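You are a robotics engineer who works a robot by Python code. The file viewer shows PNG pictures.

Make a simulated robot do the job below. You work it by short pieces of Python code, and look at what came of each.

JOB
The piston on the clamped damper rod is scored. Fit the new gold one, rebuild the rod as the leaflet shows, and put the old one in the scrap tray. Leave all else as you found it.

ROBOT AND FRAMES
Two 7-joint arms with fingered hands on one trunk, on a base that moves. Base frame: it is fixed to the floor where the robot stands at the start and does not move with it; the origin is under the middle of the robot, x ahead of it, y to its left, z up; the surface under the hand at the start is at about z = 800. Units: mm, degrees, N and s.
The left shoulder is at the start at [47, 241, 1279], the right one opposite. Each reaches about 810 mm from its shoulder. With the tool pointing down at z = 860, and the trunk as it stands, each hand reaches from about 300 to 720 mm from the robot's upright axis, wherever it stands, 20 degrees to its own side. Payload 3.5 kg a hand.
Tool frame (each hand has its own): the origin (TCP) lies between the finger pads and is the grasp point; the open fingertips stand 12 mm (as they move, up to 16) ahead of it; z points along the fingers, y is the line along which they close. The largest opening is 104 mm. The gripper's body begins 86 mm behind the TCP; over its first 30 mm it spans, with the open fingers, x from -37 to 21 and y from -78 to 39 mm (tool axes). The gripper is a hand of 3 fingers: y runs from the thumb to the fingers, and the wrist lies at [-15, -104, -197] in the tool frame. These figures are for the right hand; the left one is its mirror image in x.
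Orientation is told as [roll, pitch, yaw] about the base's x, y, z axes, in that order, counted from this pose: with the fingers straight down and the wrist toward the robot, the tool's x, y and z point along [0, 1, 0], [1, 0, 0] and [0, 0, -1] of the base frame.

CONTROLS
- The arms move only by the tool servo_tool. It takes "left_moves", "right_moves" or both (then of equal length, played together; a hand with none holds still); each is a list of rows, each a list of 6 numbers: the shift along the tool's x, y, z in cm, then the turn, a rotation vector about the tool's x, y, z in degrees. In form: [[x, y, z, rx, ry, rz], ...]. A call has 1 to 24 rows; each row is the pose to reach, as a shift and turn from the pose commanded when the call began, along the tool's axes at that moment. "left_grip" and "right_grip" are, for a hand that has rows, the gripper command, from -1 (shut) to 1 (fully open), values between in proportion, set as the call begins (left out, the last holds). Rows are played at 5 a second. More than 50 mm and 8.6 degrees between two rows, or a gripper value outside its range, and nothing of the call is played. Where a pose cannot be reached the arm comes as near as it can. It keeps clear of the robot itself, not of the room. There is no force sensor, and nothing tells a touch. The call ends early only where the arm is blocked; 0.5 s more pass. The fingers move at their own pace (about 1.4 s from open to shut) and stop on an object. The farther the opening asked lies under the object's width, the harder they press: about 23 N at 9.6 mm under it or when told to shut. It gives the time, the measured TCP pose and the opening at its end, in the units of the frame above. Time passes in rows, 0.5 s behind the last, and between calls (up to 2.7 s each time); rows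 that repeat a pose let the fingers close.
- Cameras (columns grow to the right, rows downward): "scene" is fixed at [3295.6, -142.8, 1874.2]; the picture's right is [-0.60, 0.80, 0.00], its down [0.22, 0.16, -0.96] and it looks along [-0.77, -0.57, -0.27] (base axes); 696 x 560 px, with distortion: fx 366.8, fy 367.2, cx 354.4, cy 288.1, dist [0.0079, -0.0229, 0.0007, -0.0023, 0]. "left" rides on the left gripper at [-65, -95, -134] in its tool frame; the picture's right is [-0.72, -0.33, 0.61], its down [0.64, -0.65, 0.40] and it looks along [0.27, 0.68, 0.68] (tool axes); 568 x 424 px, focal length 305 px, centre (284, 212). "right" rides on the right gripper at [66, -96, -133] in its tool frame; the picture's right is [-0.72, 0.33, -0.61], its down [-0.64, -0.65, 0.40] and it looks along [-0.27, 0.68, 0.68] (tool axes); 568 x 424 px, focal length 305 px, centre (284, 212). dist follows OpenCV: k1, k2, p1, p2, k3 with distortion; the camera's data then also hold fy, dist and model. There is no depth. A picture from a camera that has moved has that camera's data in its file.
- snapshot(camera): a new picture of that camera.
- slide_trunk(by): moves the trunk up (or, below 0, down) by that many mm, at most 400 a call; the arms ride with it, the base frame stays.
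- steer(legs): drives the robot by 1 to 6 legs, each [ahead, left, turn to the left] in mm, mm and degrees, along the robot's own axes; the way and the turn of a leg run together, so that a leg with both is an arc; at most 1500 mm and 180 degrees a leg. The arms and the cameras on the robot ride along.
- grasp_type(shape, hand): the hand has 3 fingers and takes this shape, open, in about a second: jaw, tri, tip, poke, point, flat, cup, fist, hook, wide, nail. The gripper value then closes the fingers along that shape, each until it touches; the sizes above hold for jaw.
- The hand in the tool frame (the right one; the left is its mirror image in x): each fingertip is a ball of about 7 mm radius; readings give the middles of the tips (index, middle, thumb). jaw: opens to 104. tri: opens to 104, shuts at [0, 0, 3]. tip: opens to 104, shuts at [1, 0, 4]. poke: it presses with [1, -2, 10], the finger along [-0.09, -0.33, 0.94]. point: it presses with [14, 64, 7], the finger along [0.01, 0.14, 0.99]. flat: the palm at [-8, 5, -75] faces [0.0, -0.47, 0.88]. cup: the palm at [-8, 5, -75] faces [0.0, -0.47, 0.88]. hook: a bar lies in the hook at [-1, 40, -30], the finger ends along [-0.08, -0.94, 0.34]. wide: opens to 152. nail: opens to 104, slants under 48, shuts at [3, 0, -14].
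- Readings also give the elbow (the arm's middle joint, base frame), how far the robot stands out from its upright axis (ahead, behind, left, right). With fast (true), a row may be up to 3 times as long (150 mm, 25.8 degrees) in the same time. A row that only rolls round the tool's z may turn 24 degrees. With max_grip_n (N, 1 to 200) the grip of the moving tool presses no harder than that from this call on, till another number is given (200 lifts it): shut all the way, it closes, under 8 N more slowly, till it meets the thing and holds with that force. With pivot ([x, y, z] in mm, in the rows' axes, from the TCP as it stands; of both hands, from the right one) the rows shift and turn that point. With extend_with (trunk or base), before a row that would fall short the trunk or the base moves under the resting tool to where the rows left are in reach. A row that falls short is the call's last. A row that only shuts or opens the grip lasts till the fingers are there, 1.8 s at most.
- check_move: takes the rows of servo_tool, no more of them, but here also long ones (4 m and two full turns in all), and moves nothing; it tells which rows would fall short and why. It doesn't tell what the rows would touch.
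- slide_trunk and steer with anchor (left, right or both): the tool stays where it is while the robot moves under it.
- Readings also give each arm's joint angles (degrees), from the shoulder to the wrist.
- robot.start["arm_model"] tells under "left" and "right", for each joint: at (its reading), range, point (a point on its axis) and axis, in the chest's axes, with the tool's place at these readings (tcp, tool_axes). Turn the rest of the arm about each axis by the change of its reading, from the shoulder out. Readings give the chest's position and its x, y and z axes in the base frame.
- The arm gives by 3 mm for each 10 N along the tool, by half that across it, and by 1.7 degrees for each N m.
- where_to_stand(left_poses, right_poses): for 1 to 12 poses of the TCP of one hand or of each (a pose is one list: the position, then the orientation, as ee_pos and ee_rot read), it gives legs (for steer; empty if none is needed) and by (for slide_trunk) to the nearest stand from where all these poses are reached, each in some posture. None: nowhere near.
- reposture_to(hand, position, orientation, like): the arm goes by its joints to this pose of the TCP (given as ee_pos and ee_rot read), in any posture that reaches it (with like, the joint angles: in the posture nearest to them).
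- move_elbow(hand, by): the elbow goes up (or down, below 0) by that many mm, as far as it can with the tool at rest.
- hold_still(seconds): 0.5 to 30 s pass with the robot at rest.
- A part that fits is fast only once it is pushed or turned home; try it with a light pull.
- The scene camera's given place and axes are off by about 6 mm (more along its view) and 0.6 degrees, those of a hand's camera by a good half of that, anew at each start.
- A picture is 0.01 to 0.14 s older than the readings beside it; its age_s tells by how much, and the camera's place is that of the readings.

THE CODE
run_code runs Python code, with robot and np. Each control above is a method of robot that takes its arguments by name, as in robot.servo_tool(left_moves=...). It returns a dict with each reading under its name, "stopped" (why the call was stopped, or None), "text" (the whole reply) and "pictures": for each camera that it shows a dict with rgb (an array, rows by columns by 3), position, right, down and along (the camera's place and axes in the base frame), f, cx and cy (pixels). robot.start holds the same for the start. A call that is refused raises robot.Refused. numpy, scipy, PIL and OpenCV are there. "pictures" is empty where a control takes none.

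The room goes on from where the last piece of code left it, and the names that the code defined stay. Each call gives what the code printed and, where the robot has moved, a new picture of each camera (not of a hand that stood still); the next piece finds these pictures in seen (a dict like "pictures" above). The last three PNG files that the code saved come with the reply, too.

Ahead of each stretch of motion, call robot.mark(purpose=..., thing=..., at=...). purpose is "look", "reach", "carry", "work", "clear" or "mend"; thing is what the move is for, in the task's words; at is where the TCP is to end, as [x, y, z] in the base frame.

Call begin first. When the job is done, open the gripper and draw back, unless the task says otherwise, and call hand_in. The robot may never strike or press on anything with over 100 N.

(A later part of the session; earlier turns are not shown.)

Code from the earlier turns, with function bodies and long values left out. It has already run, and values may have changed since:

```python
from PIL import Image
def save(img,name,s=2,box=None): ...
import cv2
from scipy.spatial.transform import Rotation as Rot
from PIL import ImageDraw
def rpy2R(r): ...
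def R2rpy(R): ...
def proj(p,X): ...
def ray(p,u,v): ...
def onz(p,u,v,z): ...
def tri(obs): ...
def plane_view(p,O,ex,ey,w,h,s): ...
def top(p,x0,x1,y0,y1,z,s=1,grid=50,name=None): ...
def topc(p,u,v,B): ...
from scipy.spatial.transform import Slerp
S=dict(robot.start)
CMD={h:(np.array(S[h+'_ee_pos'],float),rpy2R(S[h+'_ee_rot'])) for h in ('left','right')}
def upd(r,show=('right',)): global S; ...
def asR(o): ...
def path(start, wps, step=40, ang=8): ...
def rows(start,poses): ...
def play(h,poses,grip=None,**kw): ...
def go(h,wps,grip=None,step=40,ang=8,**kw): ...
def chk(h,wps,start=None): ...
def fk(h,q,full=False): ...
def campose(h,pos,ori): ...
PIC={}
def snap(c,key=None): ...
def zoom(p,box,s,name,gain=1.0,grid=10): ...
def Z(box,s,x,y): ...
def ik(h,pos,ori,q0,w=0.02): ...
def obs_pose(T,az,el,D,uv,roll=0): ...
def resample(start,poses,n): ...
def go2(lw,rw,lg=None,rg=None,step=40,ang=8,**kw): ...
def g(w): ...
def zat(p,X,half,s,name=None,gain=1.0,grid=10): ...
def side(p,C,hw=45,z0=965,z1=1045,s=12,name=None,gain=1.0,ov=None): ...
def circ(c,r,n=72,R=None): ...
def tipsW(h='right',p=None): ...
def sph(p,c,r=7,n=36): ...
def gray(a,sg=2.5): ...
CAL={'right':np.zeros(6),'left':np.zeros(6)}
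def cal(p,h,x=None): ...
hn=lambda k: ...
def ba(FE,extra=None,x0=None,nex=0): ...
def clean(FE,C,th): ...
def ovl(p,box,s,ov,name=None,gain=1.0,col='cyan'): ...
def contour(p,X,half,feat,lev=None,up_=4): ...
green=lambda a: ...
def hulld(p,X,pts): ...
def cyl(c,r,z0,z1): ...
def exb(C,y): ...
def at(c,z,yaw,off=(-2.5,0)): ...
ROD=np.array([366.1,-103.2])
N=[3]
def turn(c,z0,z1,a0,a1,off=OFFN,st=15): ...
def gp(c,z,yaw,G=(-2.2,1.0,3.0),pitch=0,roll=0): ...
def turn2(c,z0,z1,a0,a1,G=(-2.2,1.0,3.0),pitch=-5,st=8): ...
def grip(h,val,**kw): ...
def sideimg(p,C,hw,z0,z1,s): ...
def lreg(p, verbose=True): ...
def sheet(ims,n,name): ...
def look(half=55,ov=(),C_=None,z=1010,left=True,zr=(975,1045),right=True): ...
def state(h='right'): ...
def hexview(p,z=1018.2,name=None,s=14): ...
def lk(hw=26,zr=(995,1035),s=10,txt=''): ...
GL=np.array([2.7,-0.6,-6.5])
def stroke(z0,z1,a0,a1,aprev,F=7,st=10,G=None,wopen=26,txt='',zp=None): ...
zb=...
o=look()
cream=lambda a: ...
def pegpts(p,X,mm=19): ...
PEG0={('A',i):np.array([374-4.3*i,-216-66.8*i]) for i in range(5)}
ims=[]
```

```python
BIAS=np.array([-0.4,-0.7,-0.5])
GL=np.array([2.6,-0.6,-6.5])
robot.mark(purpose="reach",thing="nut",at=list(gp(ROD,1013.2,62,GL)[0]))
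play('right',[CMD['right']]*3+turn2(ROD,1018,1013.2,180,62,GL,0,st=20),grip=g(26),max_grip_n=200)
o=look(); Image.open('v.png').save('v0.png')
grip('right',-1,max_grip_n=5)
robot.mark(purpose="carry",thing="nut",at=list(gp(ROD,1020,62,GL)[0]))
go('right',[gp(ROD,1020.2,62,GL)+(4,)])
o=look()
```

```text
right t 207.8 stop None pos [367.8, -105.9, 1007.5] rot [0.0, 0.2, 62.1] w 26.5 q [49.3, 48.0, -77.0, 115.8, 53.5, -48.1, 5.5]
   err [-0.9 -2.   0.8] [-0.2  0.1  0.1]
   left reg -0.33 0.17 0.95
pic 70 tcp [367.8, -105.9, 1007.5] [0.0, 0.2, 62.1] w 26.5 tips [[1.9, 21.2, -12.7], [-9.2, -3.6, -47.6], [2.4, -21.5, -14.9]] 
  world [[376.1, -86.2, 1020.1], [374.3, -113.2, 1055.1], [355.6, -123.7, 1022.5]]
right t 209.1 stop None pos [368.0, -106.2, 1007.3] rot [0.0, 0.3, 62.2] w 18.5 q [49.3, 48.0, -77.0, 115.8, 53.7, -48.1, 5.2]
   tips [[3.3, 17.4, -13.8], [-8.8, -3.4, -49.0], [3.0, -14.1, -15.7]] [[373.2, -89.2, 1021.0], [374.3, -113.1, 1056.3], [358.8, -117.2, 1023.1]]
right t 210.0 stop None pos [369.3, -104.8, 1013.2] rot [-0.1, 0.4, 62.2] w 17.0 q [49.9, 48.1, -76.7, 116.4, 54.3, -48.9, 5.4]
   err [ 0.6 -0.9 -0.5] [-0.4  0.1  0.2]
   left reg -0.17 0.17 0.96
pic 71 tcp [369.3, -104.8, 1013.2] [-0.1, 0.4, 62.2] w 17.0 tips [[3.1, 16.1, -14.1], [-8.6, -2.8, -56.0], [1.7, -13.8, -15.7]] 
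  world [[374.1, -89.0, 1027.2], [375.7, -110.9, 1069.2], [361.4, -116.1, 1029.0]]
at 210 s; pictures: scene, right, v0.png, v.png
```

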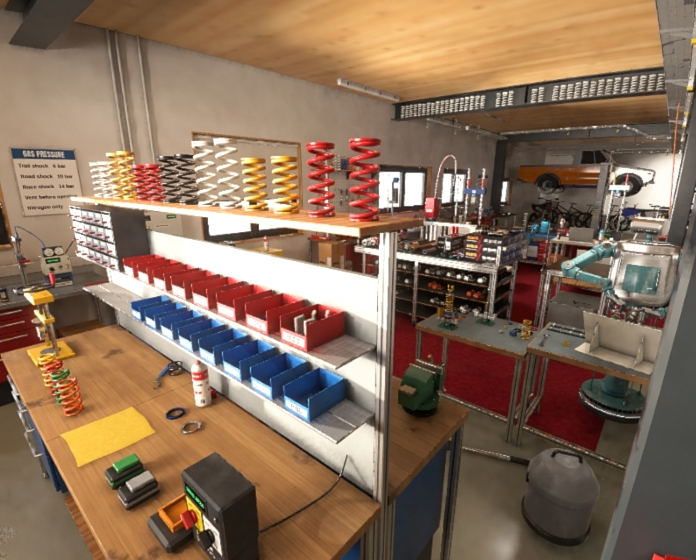

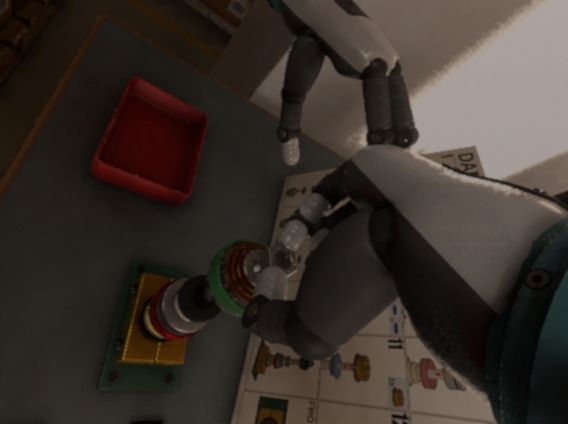

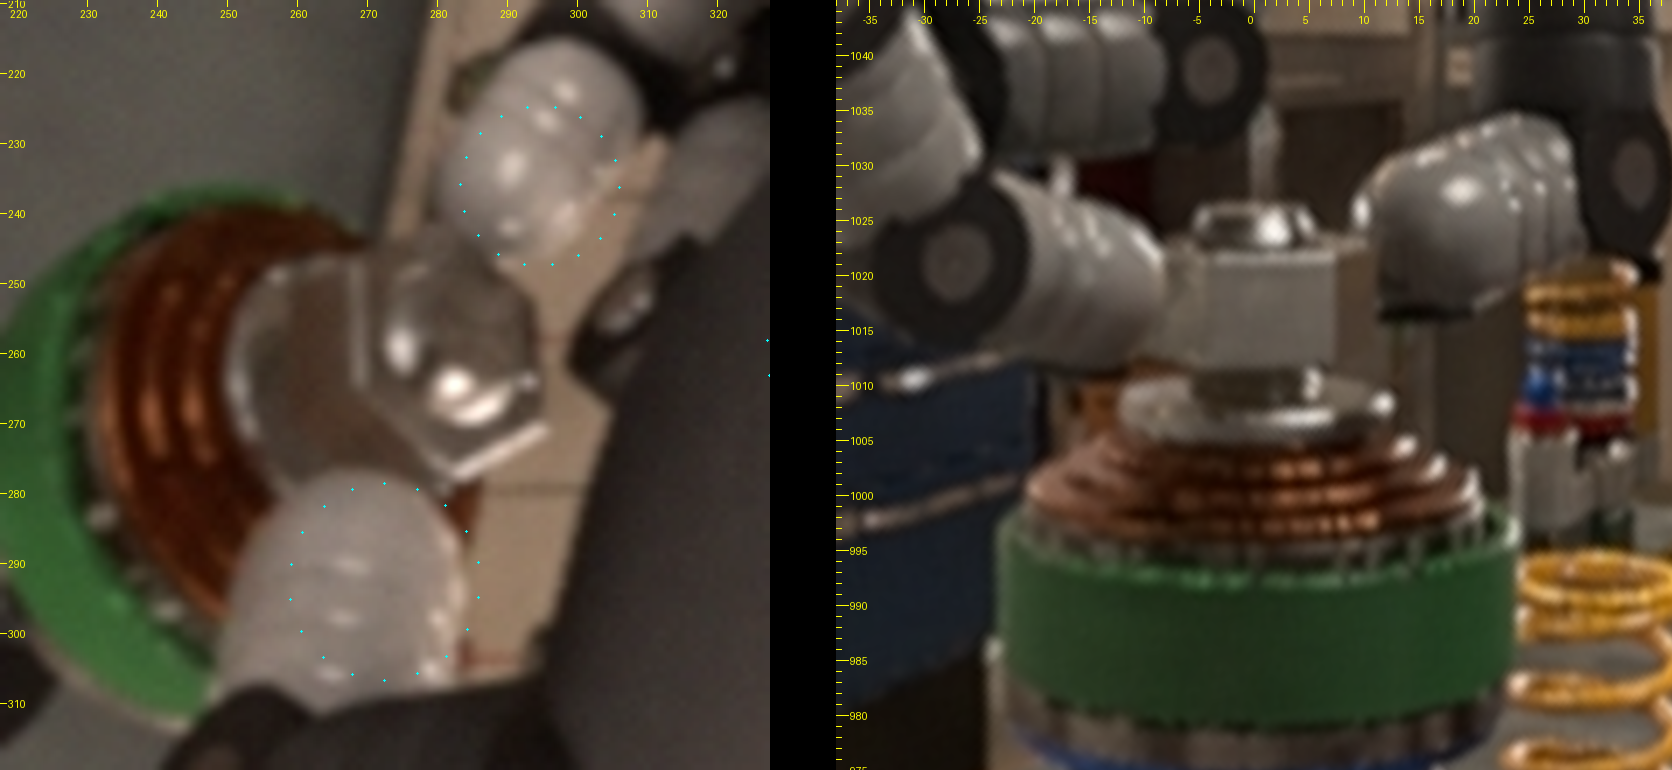

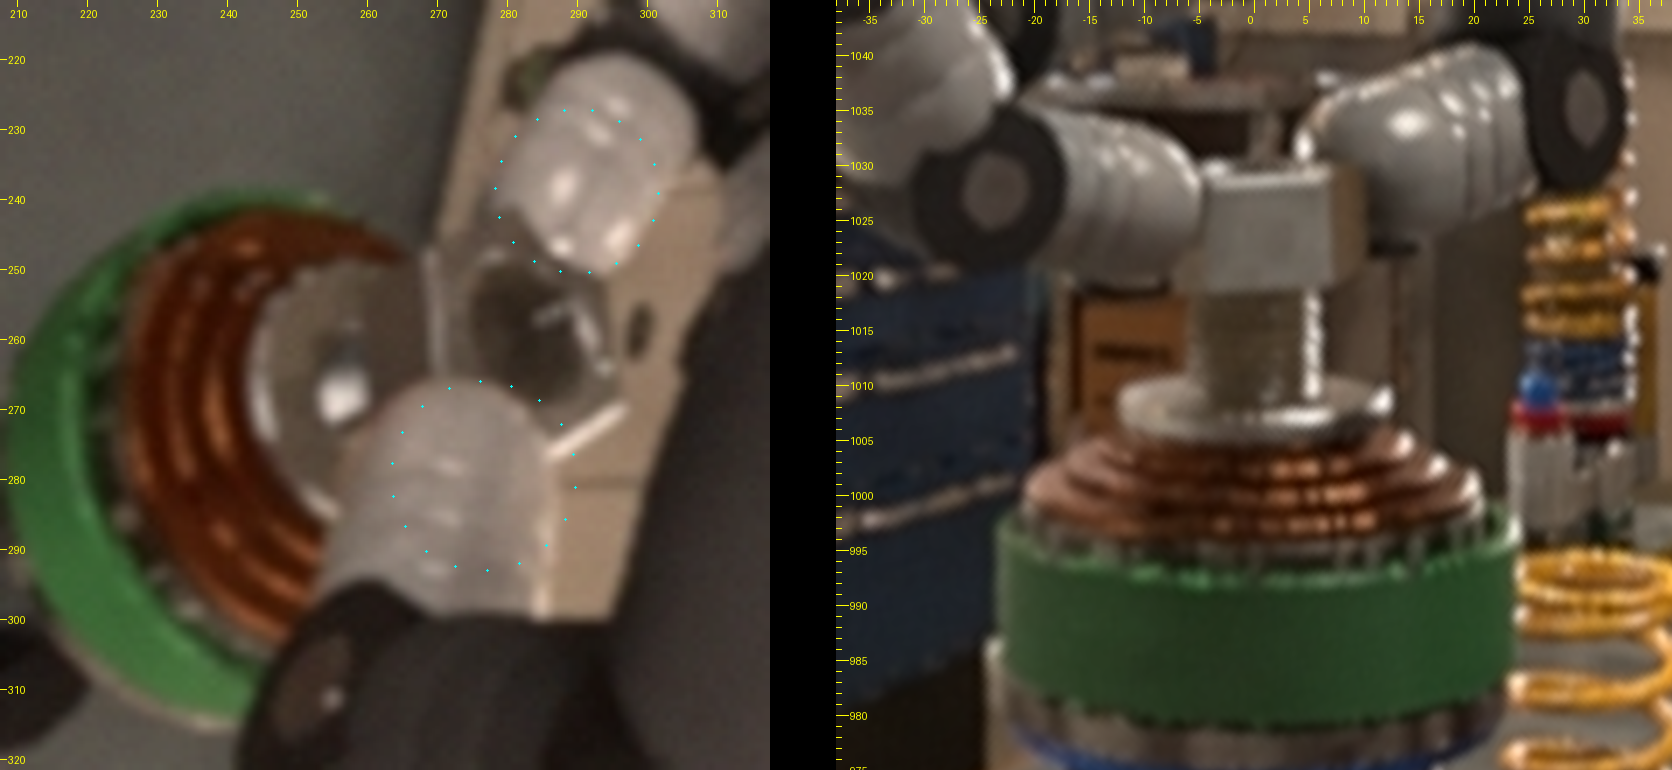

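```python
def smooth(start,wps,vmax=32,acc=9,v0=7,v1=7,rad=25,amax=8):
    # wps: (pos,ori); rounded corners, eased speed, orientation blended by way points
    Pn=[start[0]]+[np.array(w[0],float) for w in wps]; Rn=[start[1]]+[asR(w[1]) for w in wps]
    pts=[Pn[0]]; par=[0.]
    for i in range(1,len(Pn)-1):
        a,b=Pn[i-1]-Pn[i],Pn[i+1]-Pn[i]; la,lb=np.linalg.norm(a),np.linalg.norm(b); r_=min(rad,la*.45,lb*.45)
        A,B=Pn[i]+a/la*r_,Pn[i]+b/lb*r_
        for t in np.linspace(0,1,9):
            pts.append((1-t)**2*A+2*t*(1-t)*Pn[i]+t*t*B); par.append((i-r_/la)*(1-t)+(i+r_/lb)*t)
    pts.append(Pn[-1]); par.append(len(Pn)-1.)
    pts=np.array(pts); sl=Slerp(np.arange(len(Pn)),Rot.from_matrix(Rn)); Rs=sl(par)
    dl=np.maximum(np.linalg.norm(np.diff(pts,axis=0),axis=1),np.degrees((Rs[1:]*Rs[:-1].inv()).magnitude())*vmax/amax)+1e-9
    s_=np.r_[0,np.cumsum(dl)]; L=s_[-1]
    ss=np.linspace(0,L,400); v=np.minimum(vmax,np.minimum(np.sqrt(v0**2+2*acc*ss),np.sqrt(v1**2+2*acc*(L-ss))))
    T=np.r_[0,np.cumsum(np.diff(ss)/((v[1:]+v[:-1])/2))]; n=max(1,int(np.ceil(T[-1])))
    out=[]
    for x in np.interp(np.linspace(0,T[-1],n+1)[1:],T,ss):
        out.append((np.array([np.interp(x,s_,pts[:,k]) for k in range(3)]),sl(min(np.interp(x,s_,par),len(Pn)-1)).as_matrix()))
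    return out
def mv(wps,grip=None,h='right',kw={},**k): return play(h,smooth(CMD[h],wps,**k),grip,**kw)
rs=[p for k,p in PIC.items() if k[0]=='r']
M0=Rot.from_matrix([p['R'].T@np.c_[p['right'],p['down'],p['along']] for p in rs]).mean().as_matrix()
O0=np.median([p['R'].T@(p['position']-p['tcp']) for p in rs],0); print(O0)
def rcam(p,pos=None,R=None):
    pos=p['cmd'][0] if pos is None else pos; R=p['cmd'][1] if R is None else R
    q=dict(p); M=R@M0@Rot.from_rotvec(np.radians(CAL['right'][3:])).as_matrix()
    q['position']=pos+R@(O0+CAL['right'][:3]); q['right'],q['down'],q['along']=M.T; return q
def rs_(key=None):
    N[0]+=1; k='r%d'%N[0]; p=snap('right',k); p['cmd']=(CMD['right'][0].copy(),CMD['right'][1].copy()); print('pic',k); return rcam(p)
def topv(p,c,z,hw=25,s=14,gain=1.7,ov=(),grid=5):
    im=top(p,c[0]-hw,c[0]+hw,c[1]-hw,c[1]+hw,z,s,grid=grid).point(lambda v:min(255,v*gain)); d=ImageDraw.Draw(im)
    for X in ov:
        v=np.atleast_2d(X)-p['position']; Y=p['position']+v*((z-p['position'][2])/v[:,2])[:,None]
        for x,y,_ in Y:
            a,b=(c[1]+hw-y)*s,(c[0]+hw-x)*s; d.ellipse([a-1,b-1,a+1,b+1],fill='red')
    return im
p71=rs_()
PEG={'A1':np.array([375,-217.]),'B1':np.array([280,-210.5])}
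for i in range(1,5):
    PEG['A%d'%(i+1)]=PEG['A1']+i*np.array([-4.4,-65.]); PEG['B%d'%(i+1)]=PEG['B1']+i*np.array([-4.4,-65.5])
robot.mark(purpose="carry",thing="nut",at=list(gp(PEG['A1'],821,62,GL)[0]))
mv([gp(ROD,1045,62,GL),gp(PEG['A1'],1035,62,GL),gp(PEG['A1'],850,62,GL)],rad=14,vmax=36)
p72=rs_()
sheet([topv(p71,ROD,1030.2),topv(p72,PEG['A1'],860),topv(p72,PEG['A1'],821,ov=[circ([*PEG['A1'],821],9.25,36),circ([*PEG['A1'],829],5,24)])],3,'a.png')
```

```text
[  65.21286591  -95.89828585 -132.87642767]
pic r72
right t 212.8 stop None pos [377.9, -219.4, 843.1] rot [0.0, 0.3, 62.2] w 16.9 q [37.0, 47.9, -80.3, 81.6, 87.2, -23.4, -46.5]
   err [ 0.3 -1.7 -0.4] [-0.3  0.1  0.2]
pic r73
at 213 s; pictures: scene, right
```

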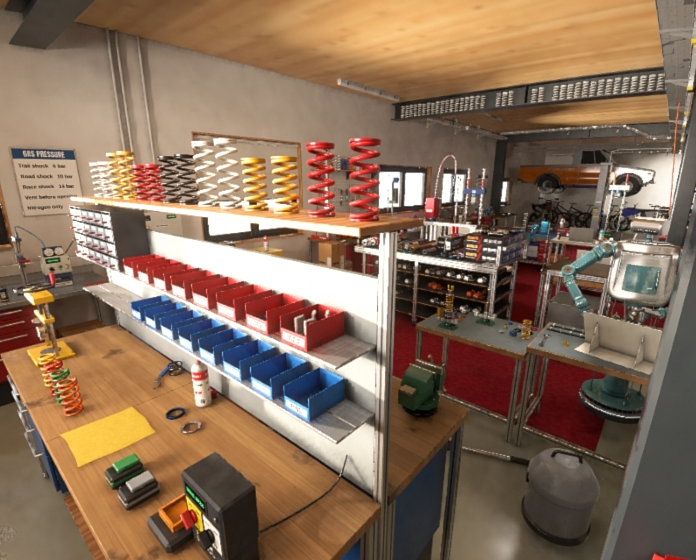

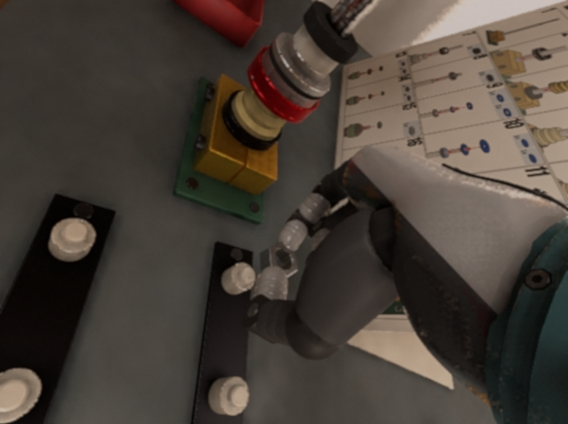

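```python
sheet([topv(p71,ROD,1030.2,20),topv(p72,PEG['A1'],860,20),topv(p72,PEG['A1'],821,20,ov=[circ([*PEG['A1'],821],9.25,36),circ([*PEG['A1'],829],5,24)])]+[topv(p72,PEG[k],821,20,gain=1.3,ov=[circ([*PEG[k],821],9.25,36),circ([*PEG[k],829],5,24)]) for k in ('A2','B1','B2')],3,'a.png')
```

```text
at 213 s; pictures: a.png
```

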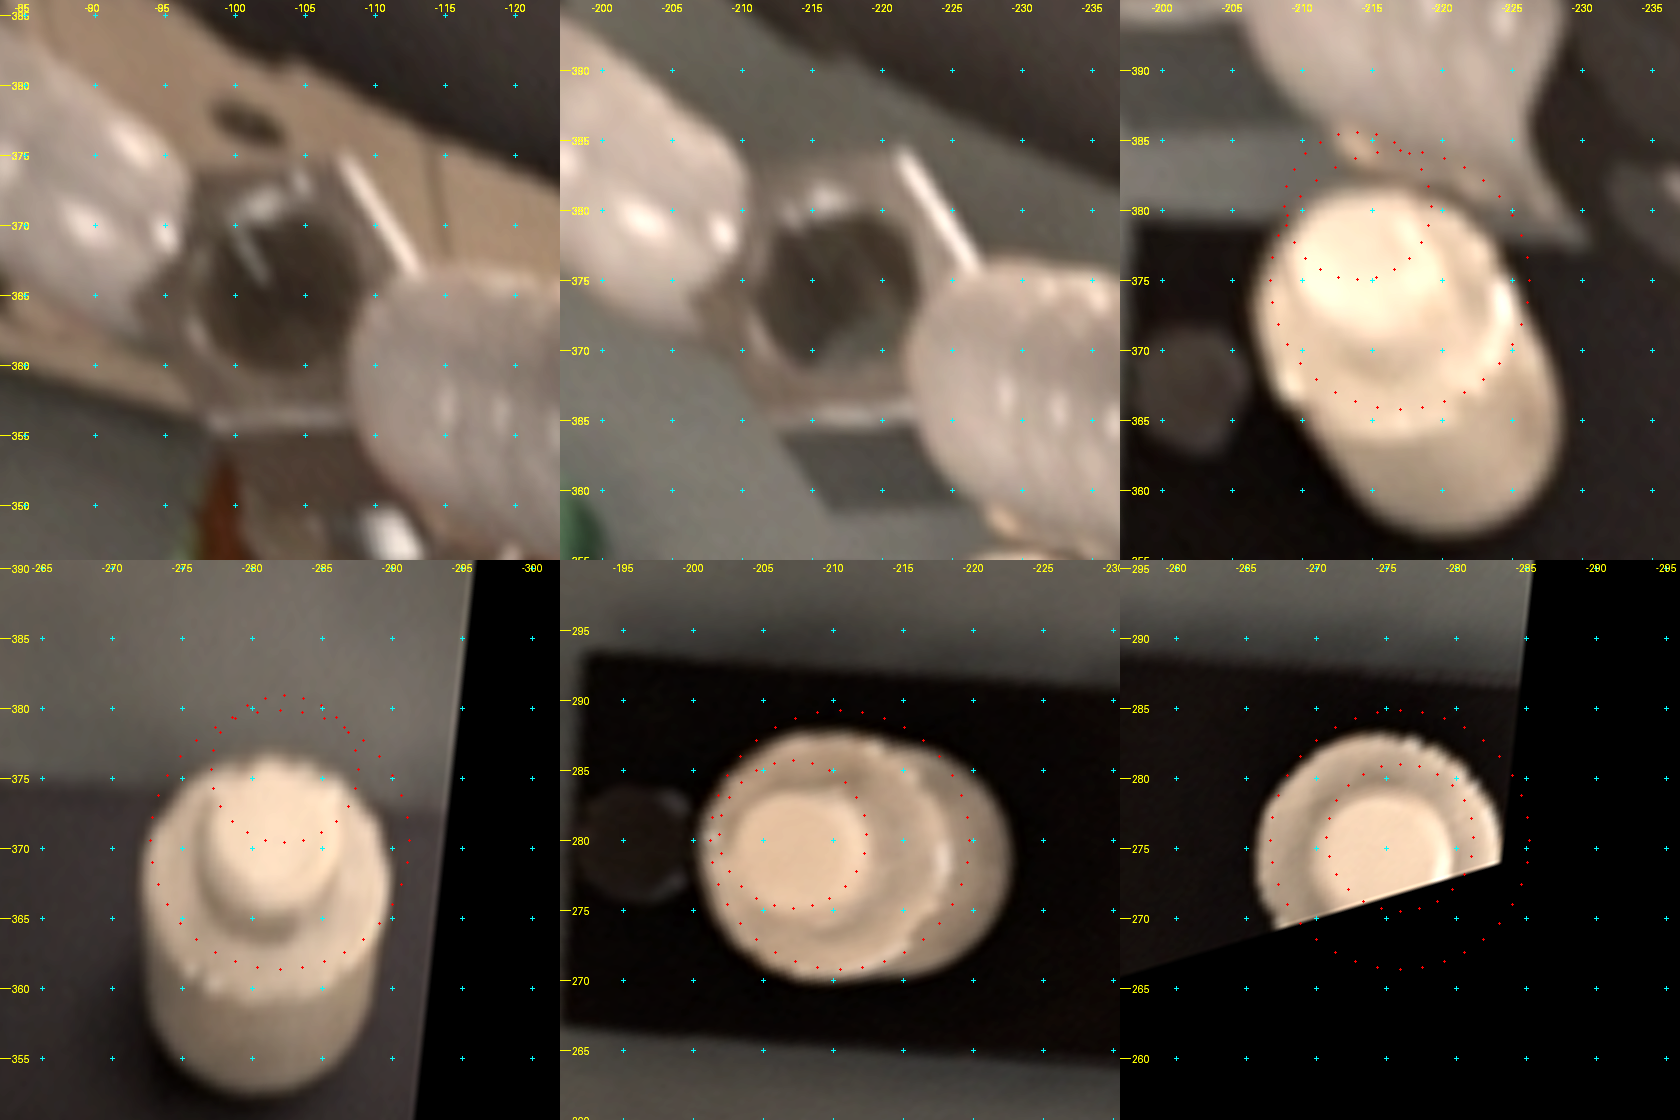

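```python
PEG['A1']=np.array([373.5,-215.3]);PEG['A2']=np.array([368.8,-281.]);PEG['B1']=np.array([279,-208.9]);PEG['B2']=np.array([274.2,-274.7])
GNUT=GL+np.array([0.3,0.3,0])
mv([gp(PEG['A1'],831,62,GNUT)],vmax=10,v1=4,v0=5,acc=4)
p73=rs_()
ZP=819.7
pv=lambda p,k,gain=1.3:topv(p,PEG[k],ZP,20,gain=gain,ov=[circ([*PEG[k],ZP],9,36),circ([*PEG[k],ZP+5],4.9,24)])
sheet([topv(p73,PEG['A1'],841,20),pv(p73,'A1'),pv(p73,'A2'),pv(p73,'B1'),pv(p72,'A1'),pv(p72,'A2')],3,'a.png')
```

```text
right t 213.9 stop None pos [374.7, -218.2, 823.6] rot [-0.1, 0.3, 62.2] w 16.9 q [34.9, 45.5, -79.3, 77.3, 90.3, -22.4, -51.8]
   err [-1.5 -1.8 -0.9] [-0.3  0.1  0.2]
pic r74
at 214 s; pictures: scene, right, a.png
```

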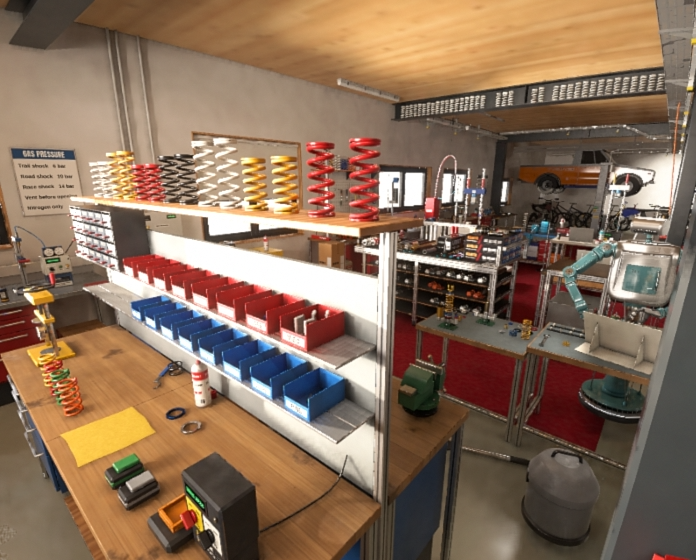

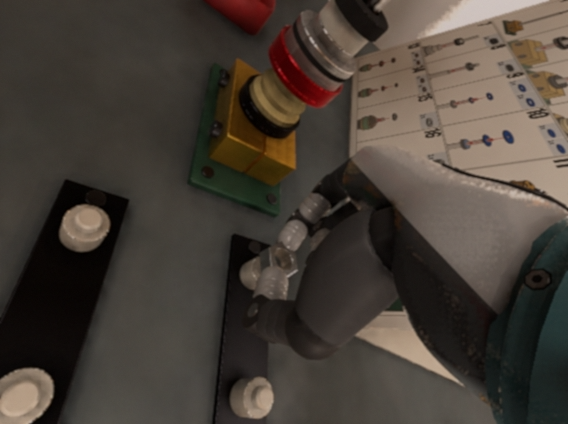

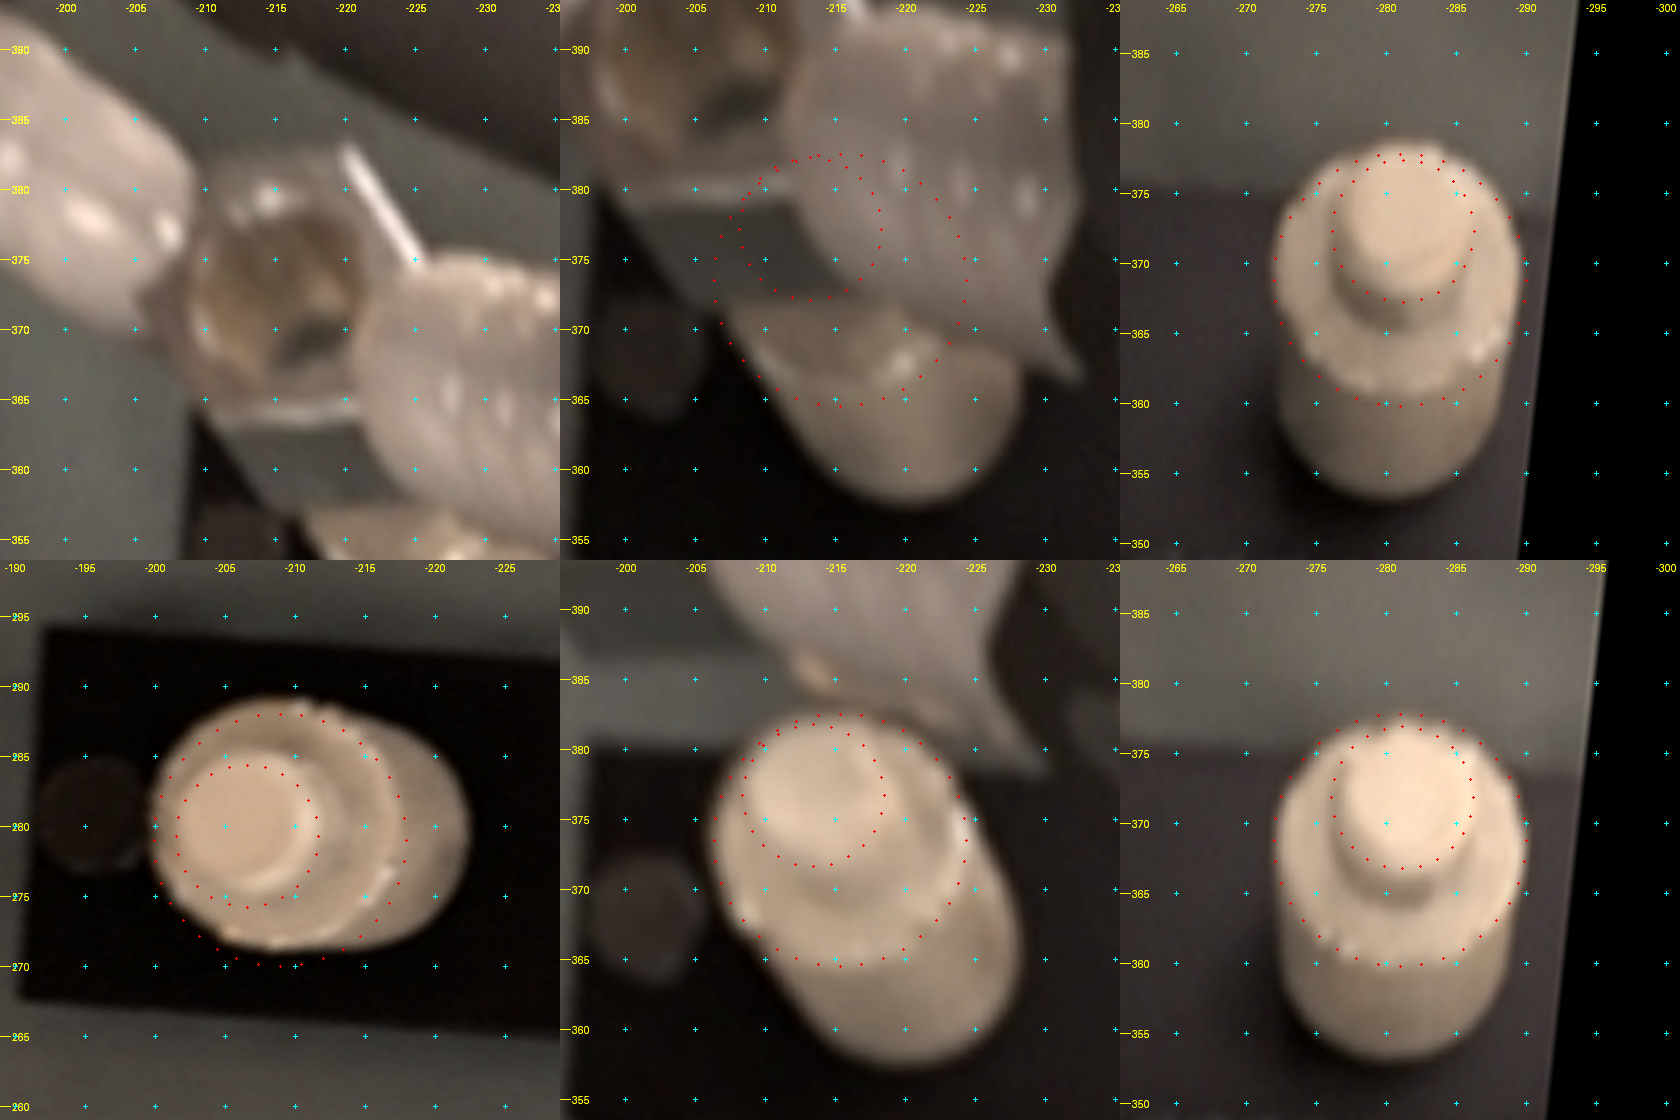

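```python
c=PEG['A1']+[1.2,0.3]
go('right',[gp(c,827,62,GNUT),gp(c,820.0,62,GNUT)+(3.5,)])
p=rs_()
sheet([topv(p,PEG['A1'],830,20),pv(p,'A2'),pv(p,'B1')],3,'a.png')
```

```text
right t 215.0 stop None pos [376.0, -217.6, 811.7] rot [-0.1, 0.3, 62.2] w 16.6 q [33.9, 43.6, -78.1, 74.0, 93.1, -22.7, -56.0]
   err [-1.4 -1.5 -1.8] [-0.3  0.1  0.2]
pic r75
at 215 s; pictures: scene, right, a.png
```

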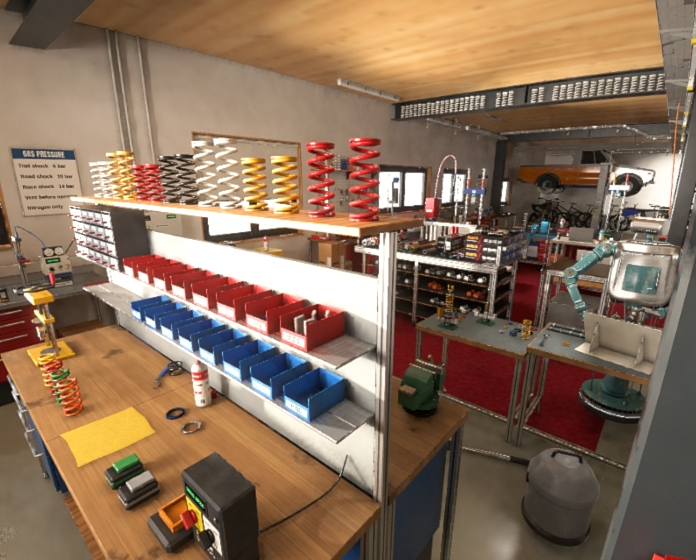

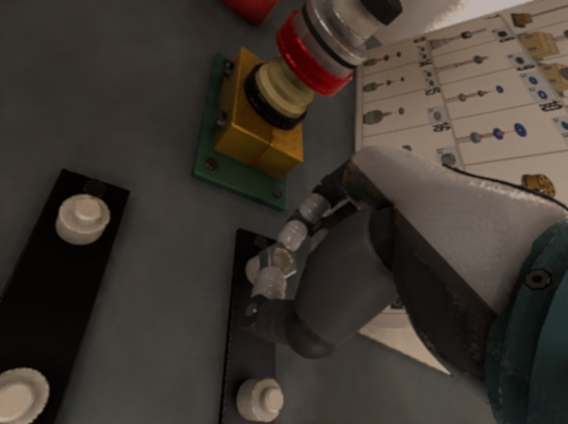

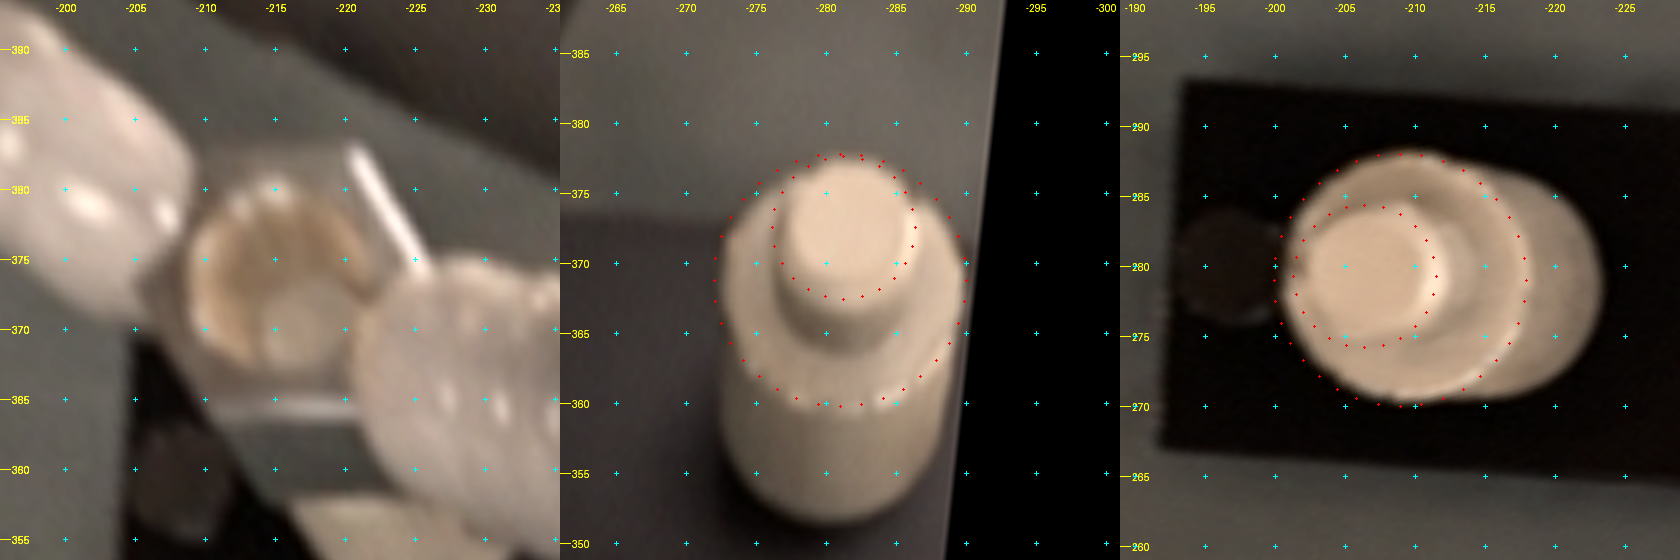

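```python
PARK={'nut':(CMD['right'][0].copy(),CMD['right'][1].copy())}
robot.mark(purpose="clear",thing="nut",at=list(gp(PEG['A1'],850,62,GL)[0]))
grip('right',g(34),max_grip_n=200)
p=rs_()
robot.mark(purpose="reach",thing="washer",at=list(gp(ROD,1006,24,GL)[0]))
Y=24
mv([gp(PEG['A1'],1045,45,GL),gp(ROD,1045,Y,GL),gp(ROD,1016,Y,GL)],rad=22,vmax=42,v1=4)
pr=rs_(); pl=lreg(snap('left','l%d'%N[0]))
side(pl,ROD,36,993,1036,24,'l.png',gain=1.5)
sheet([topv(p,PEG['A1'],830,20),topv(pr,ROD,1008.5,25,11.2),topv(pr,ROD,1016,25,11.2)],3,'a.png')
print(S['right_fingertips'])
```

```text
right t 216.4 stop None pos [375.9, -217.4, 811.8] rot [-0.1, 0.3, 62.2] w 33.8 q [34.0, 43.6, -78.2, 74.1, 92.9, -22.7, -55.8]
   tips [[2.3, 24.0, -12.8], [-9.4, -3.5, -48.3], [1.4, -24.8, -15.3]] [[385.1, -195.0, 824.5], [382.6, -224.6, 860.1], [363.1, -238.6, 827.2]]
pic r76
right t 219.4 stop None pos [365.7, -106.2, 1007.5] rot [-0.1, 0.1, 24.2] w 34.1 q [36.2, 42.3, -68.9, 125.1, 18.7, -71.5, 52.1]
   err [-2.  -0.9 -2. ] [-0.1  0.1  0.2]
pic r77
   left reg -0.33 0.17 0.98
[[2.3, 24.0, -12.8], [-9.1, -4.1, -47.2], [1.4, -24.8, -15.3]]
at 219 s; pictures: scene, right, l.png, a.png
```

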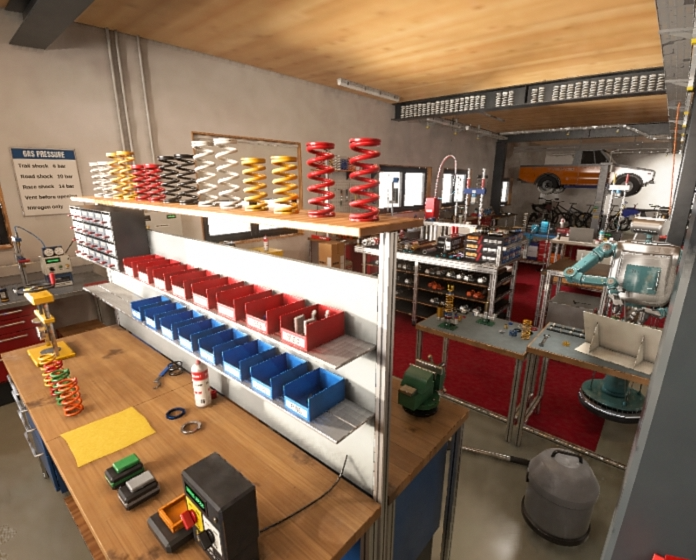

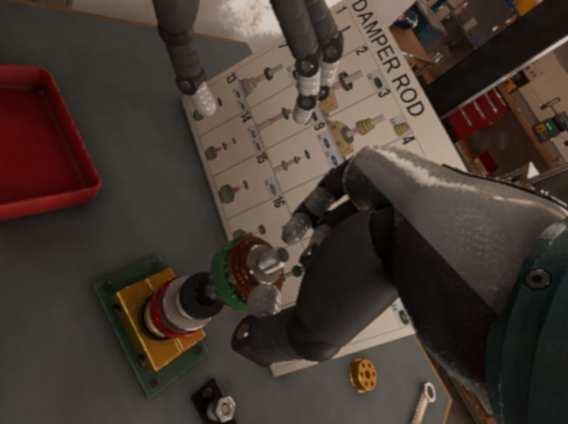

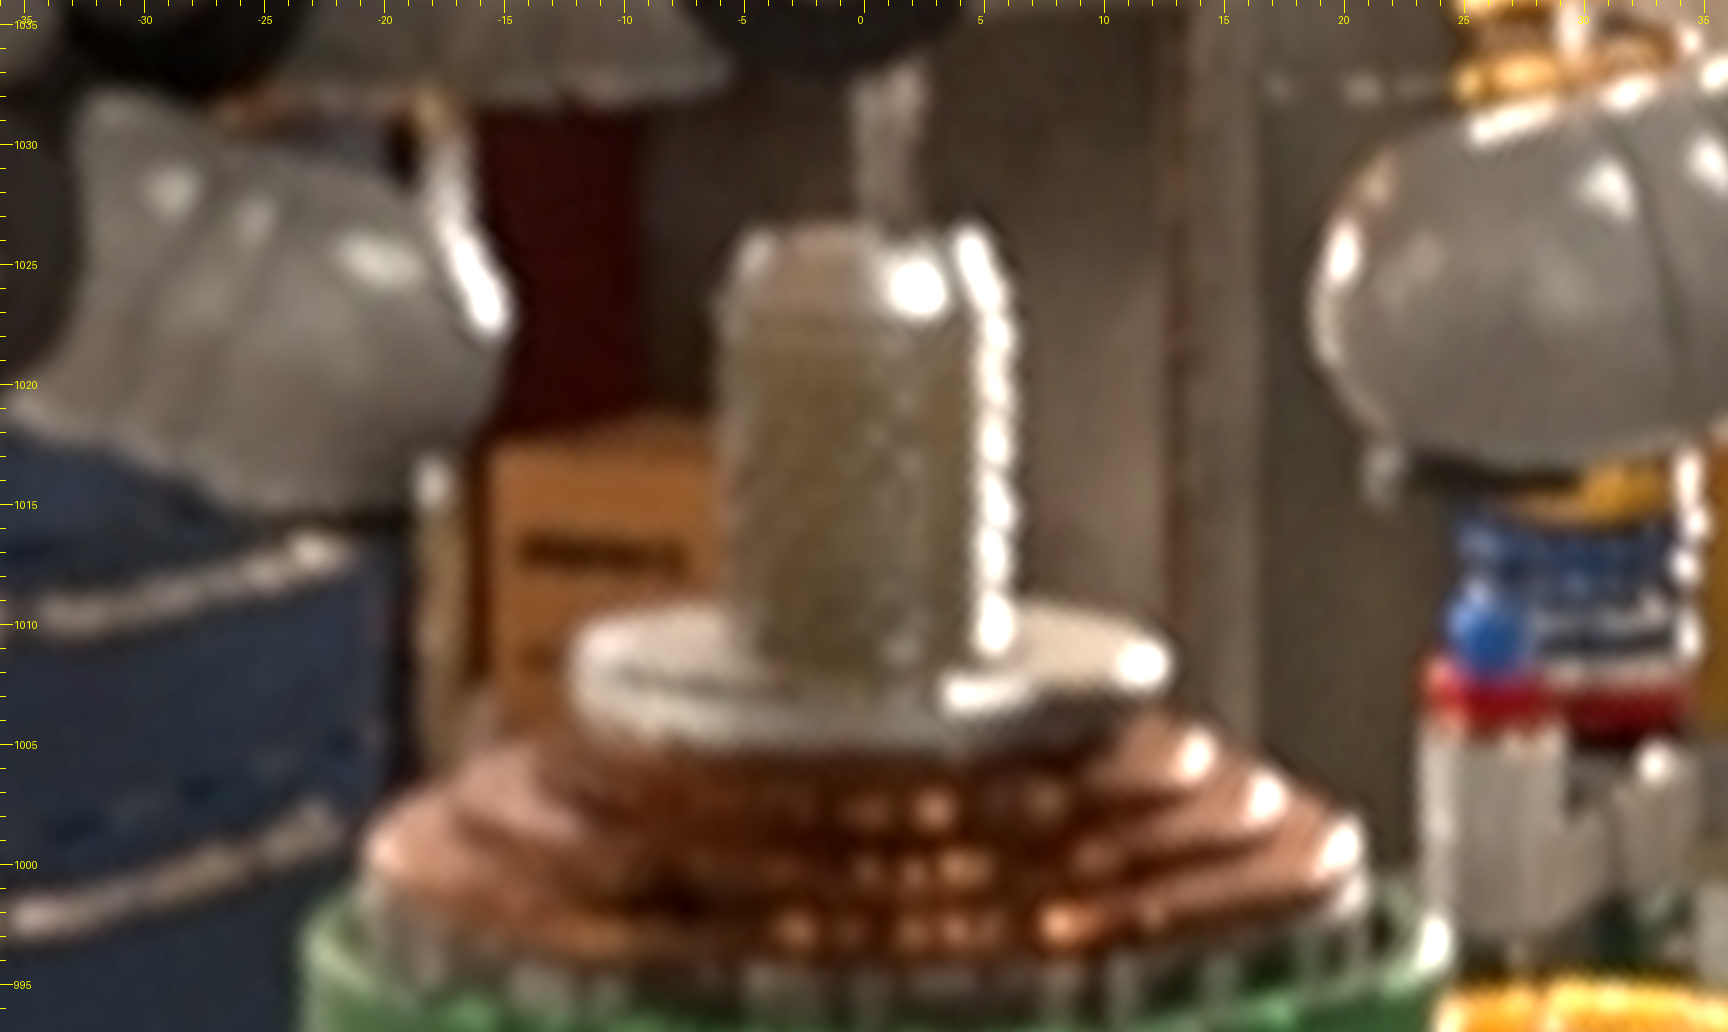

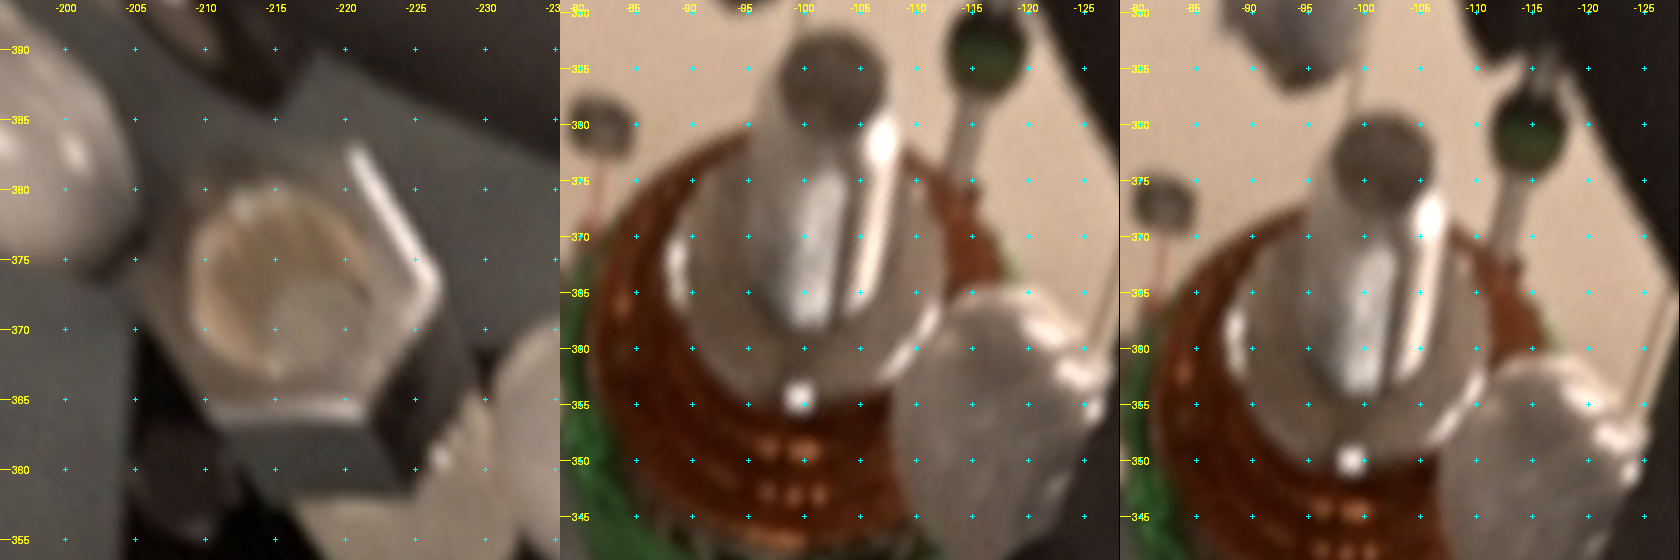

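```python
pr2=rs_(); pl2=lreg(snap('left','l%d'%N[0]))
side(pl2,ROD,36,993,1036,24,'l.png',gain=1.5)
sheet([topv(pr2,ROD,1008.5,25,14,ov=[circ([*ROD,1008.5],12),circ([*ROD,1026.3],4.6,24),circ([*ROD,1000.4],20)]),topv(pr,ROD,1008.5,25,14,ov=[circ([*ROD,1008.5],12),circ([*ROD,1026.3],4.6,24),circ([*ROD,1000.4],20)])],2,'a.png')
print(state())
```

```text
pic r78
   left reg -0.33 0.17 0.98
[[ 388.  -95. 1022.]
 [ 367. -116. 1055.]
 [ 343. -115. 1023.]]
at 219 s; pictures: scene, l.png, a.png
```

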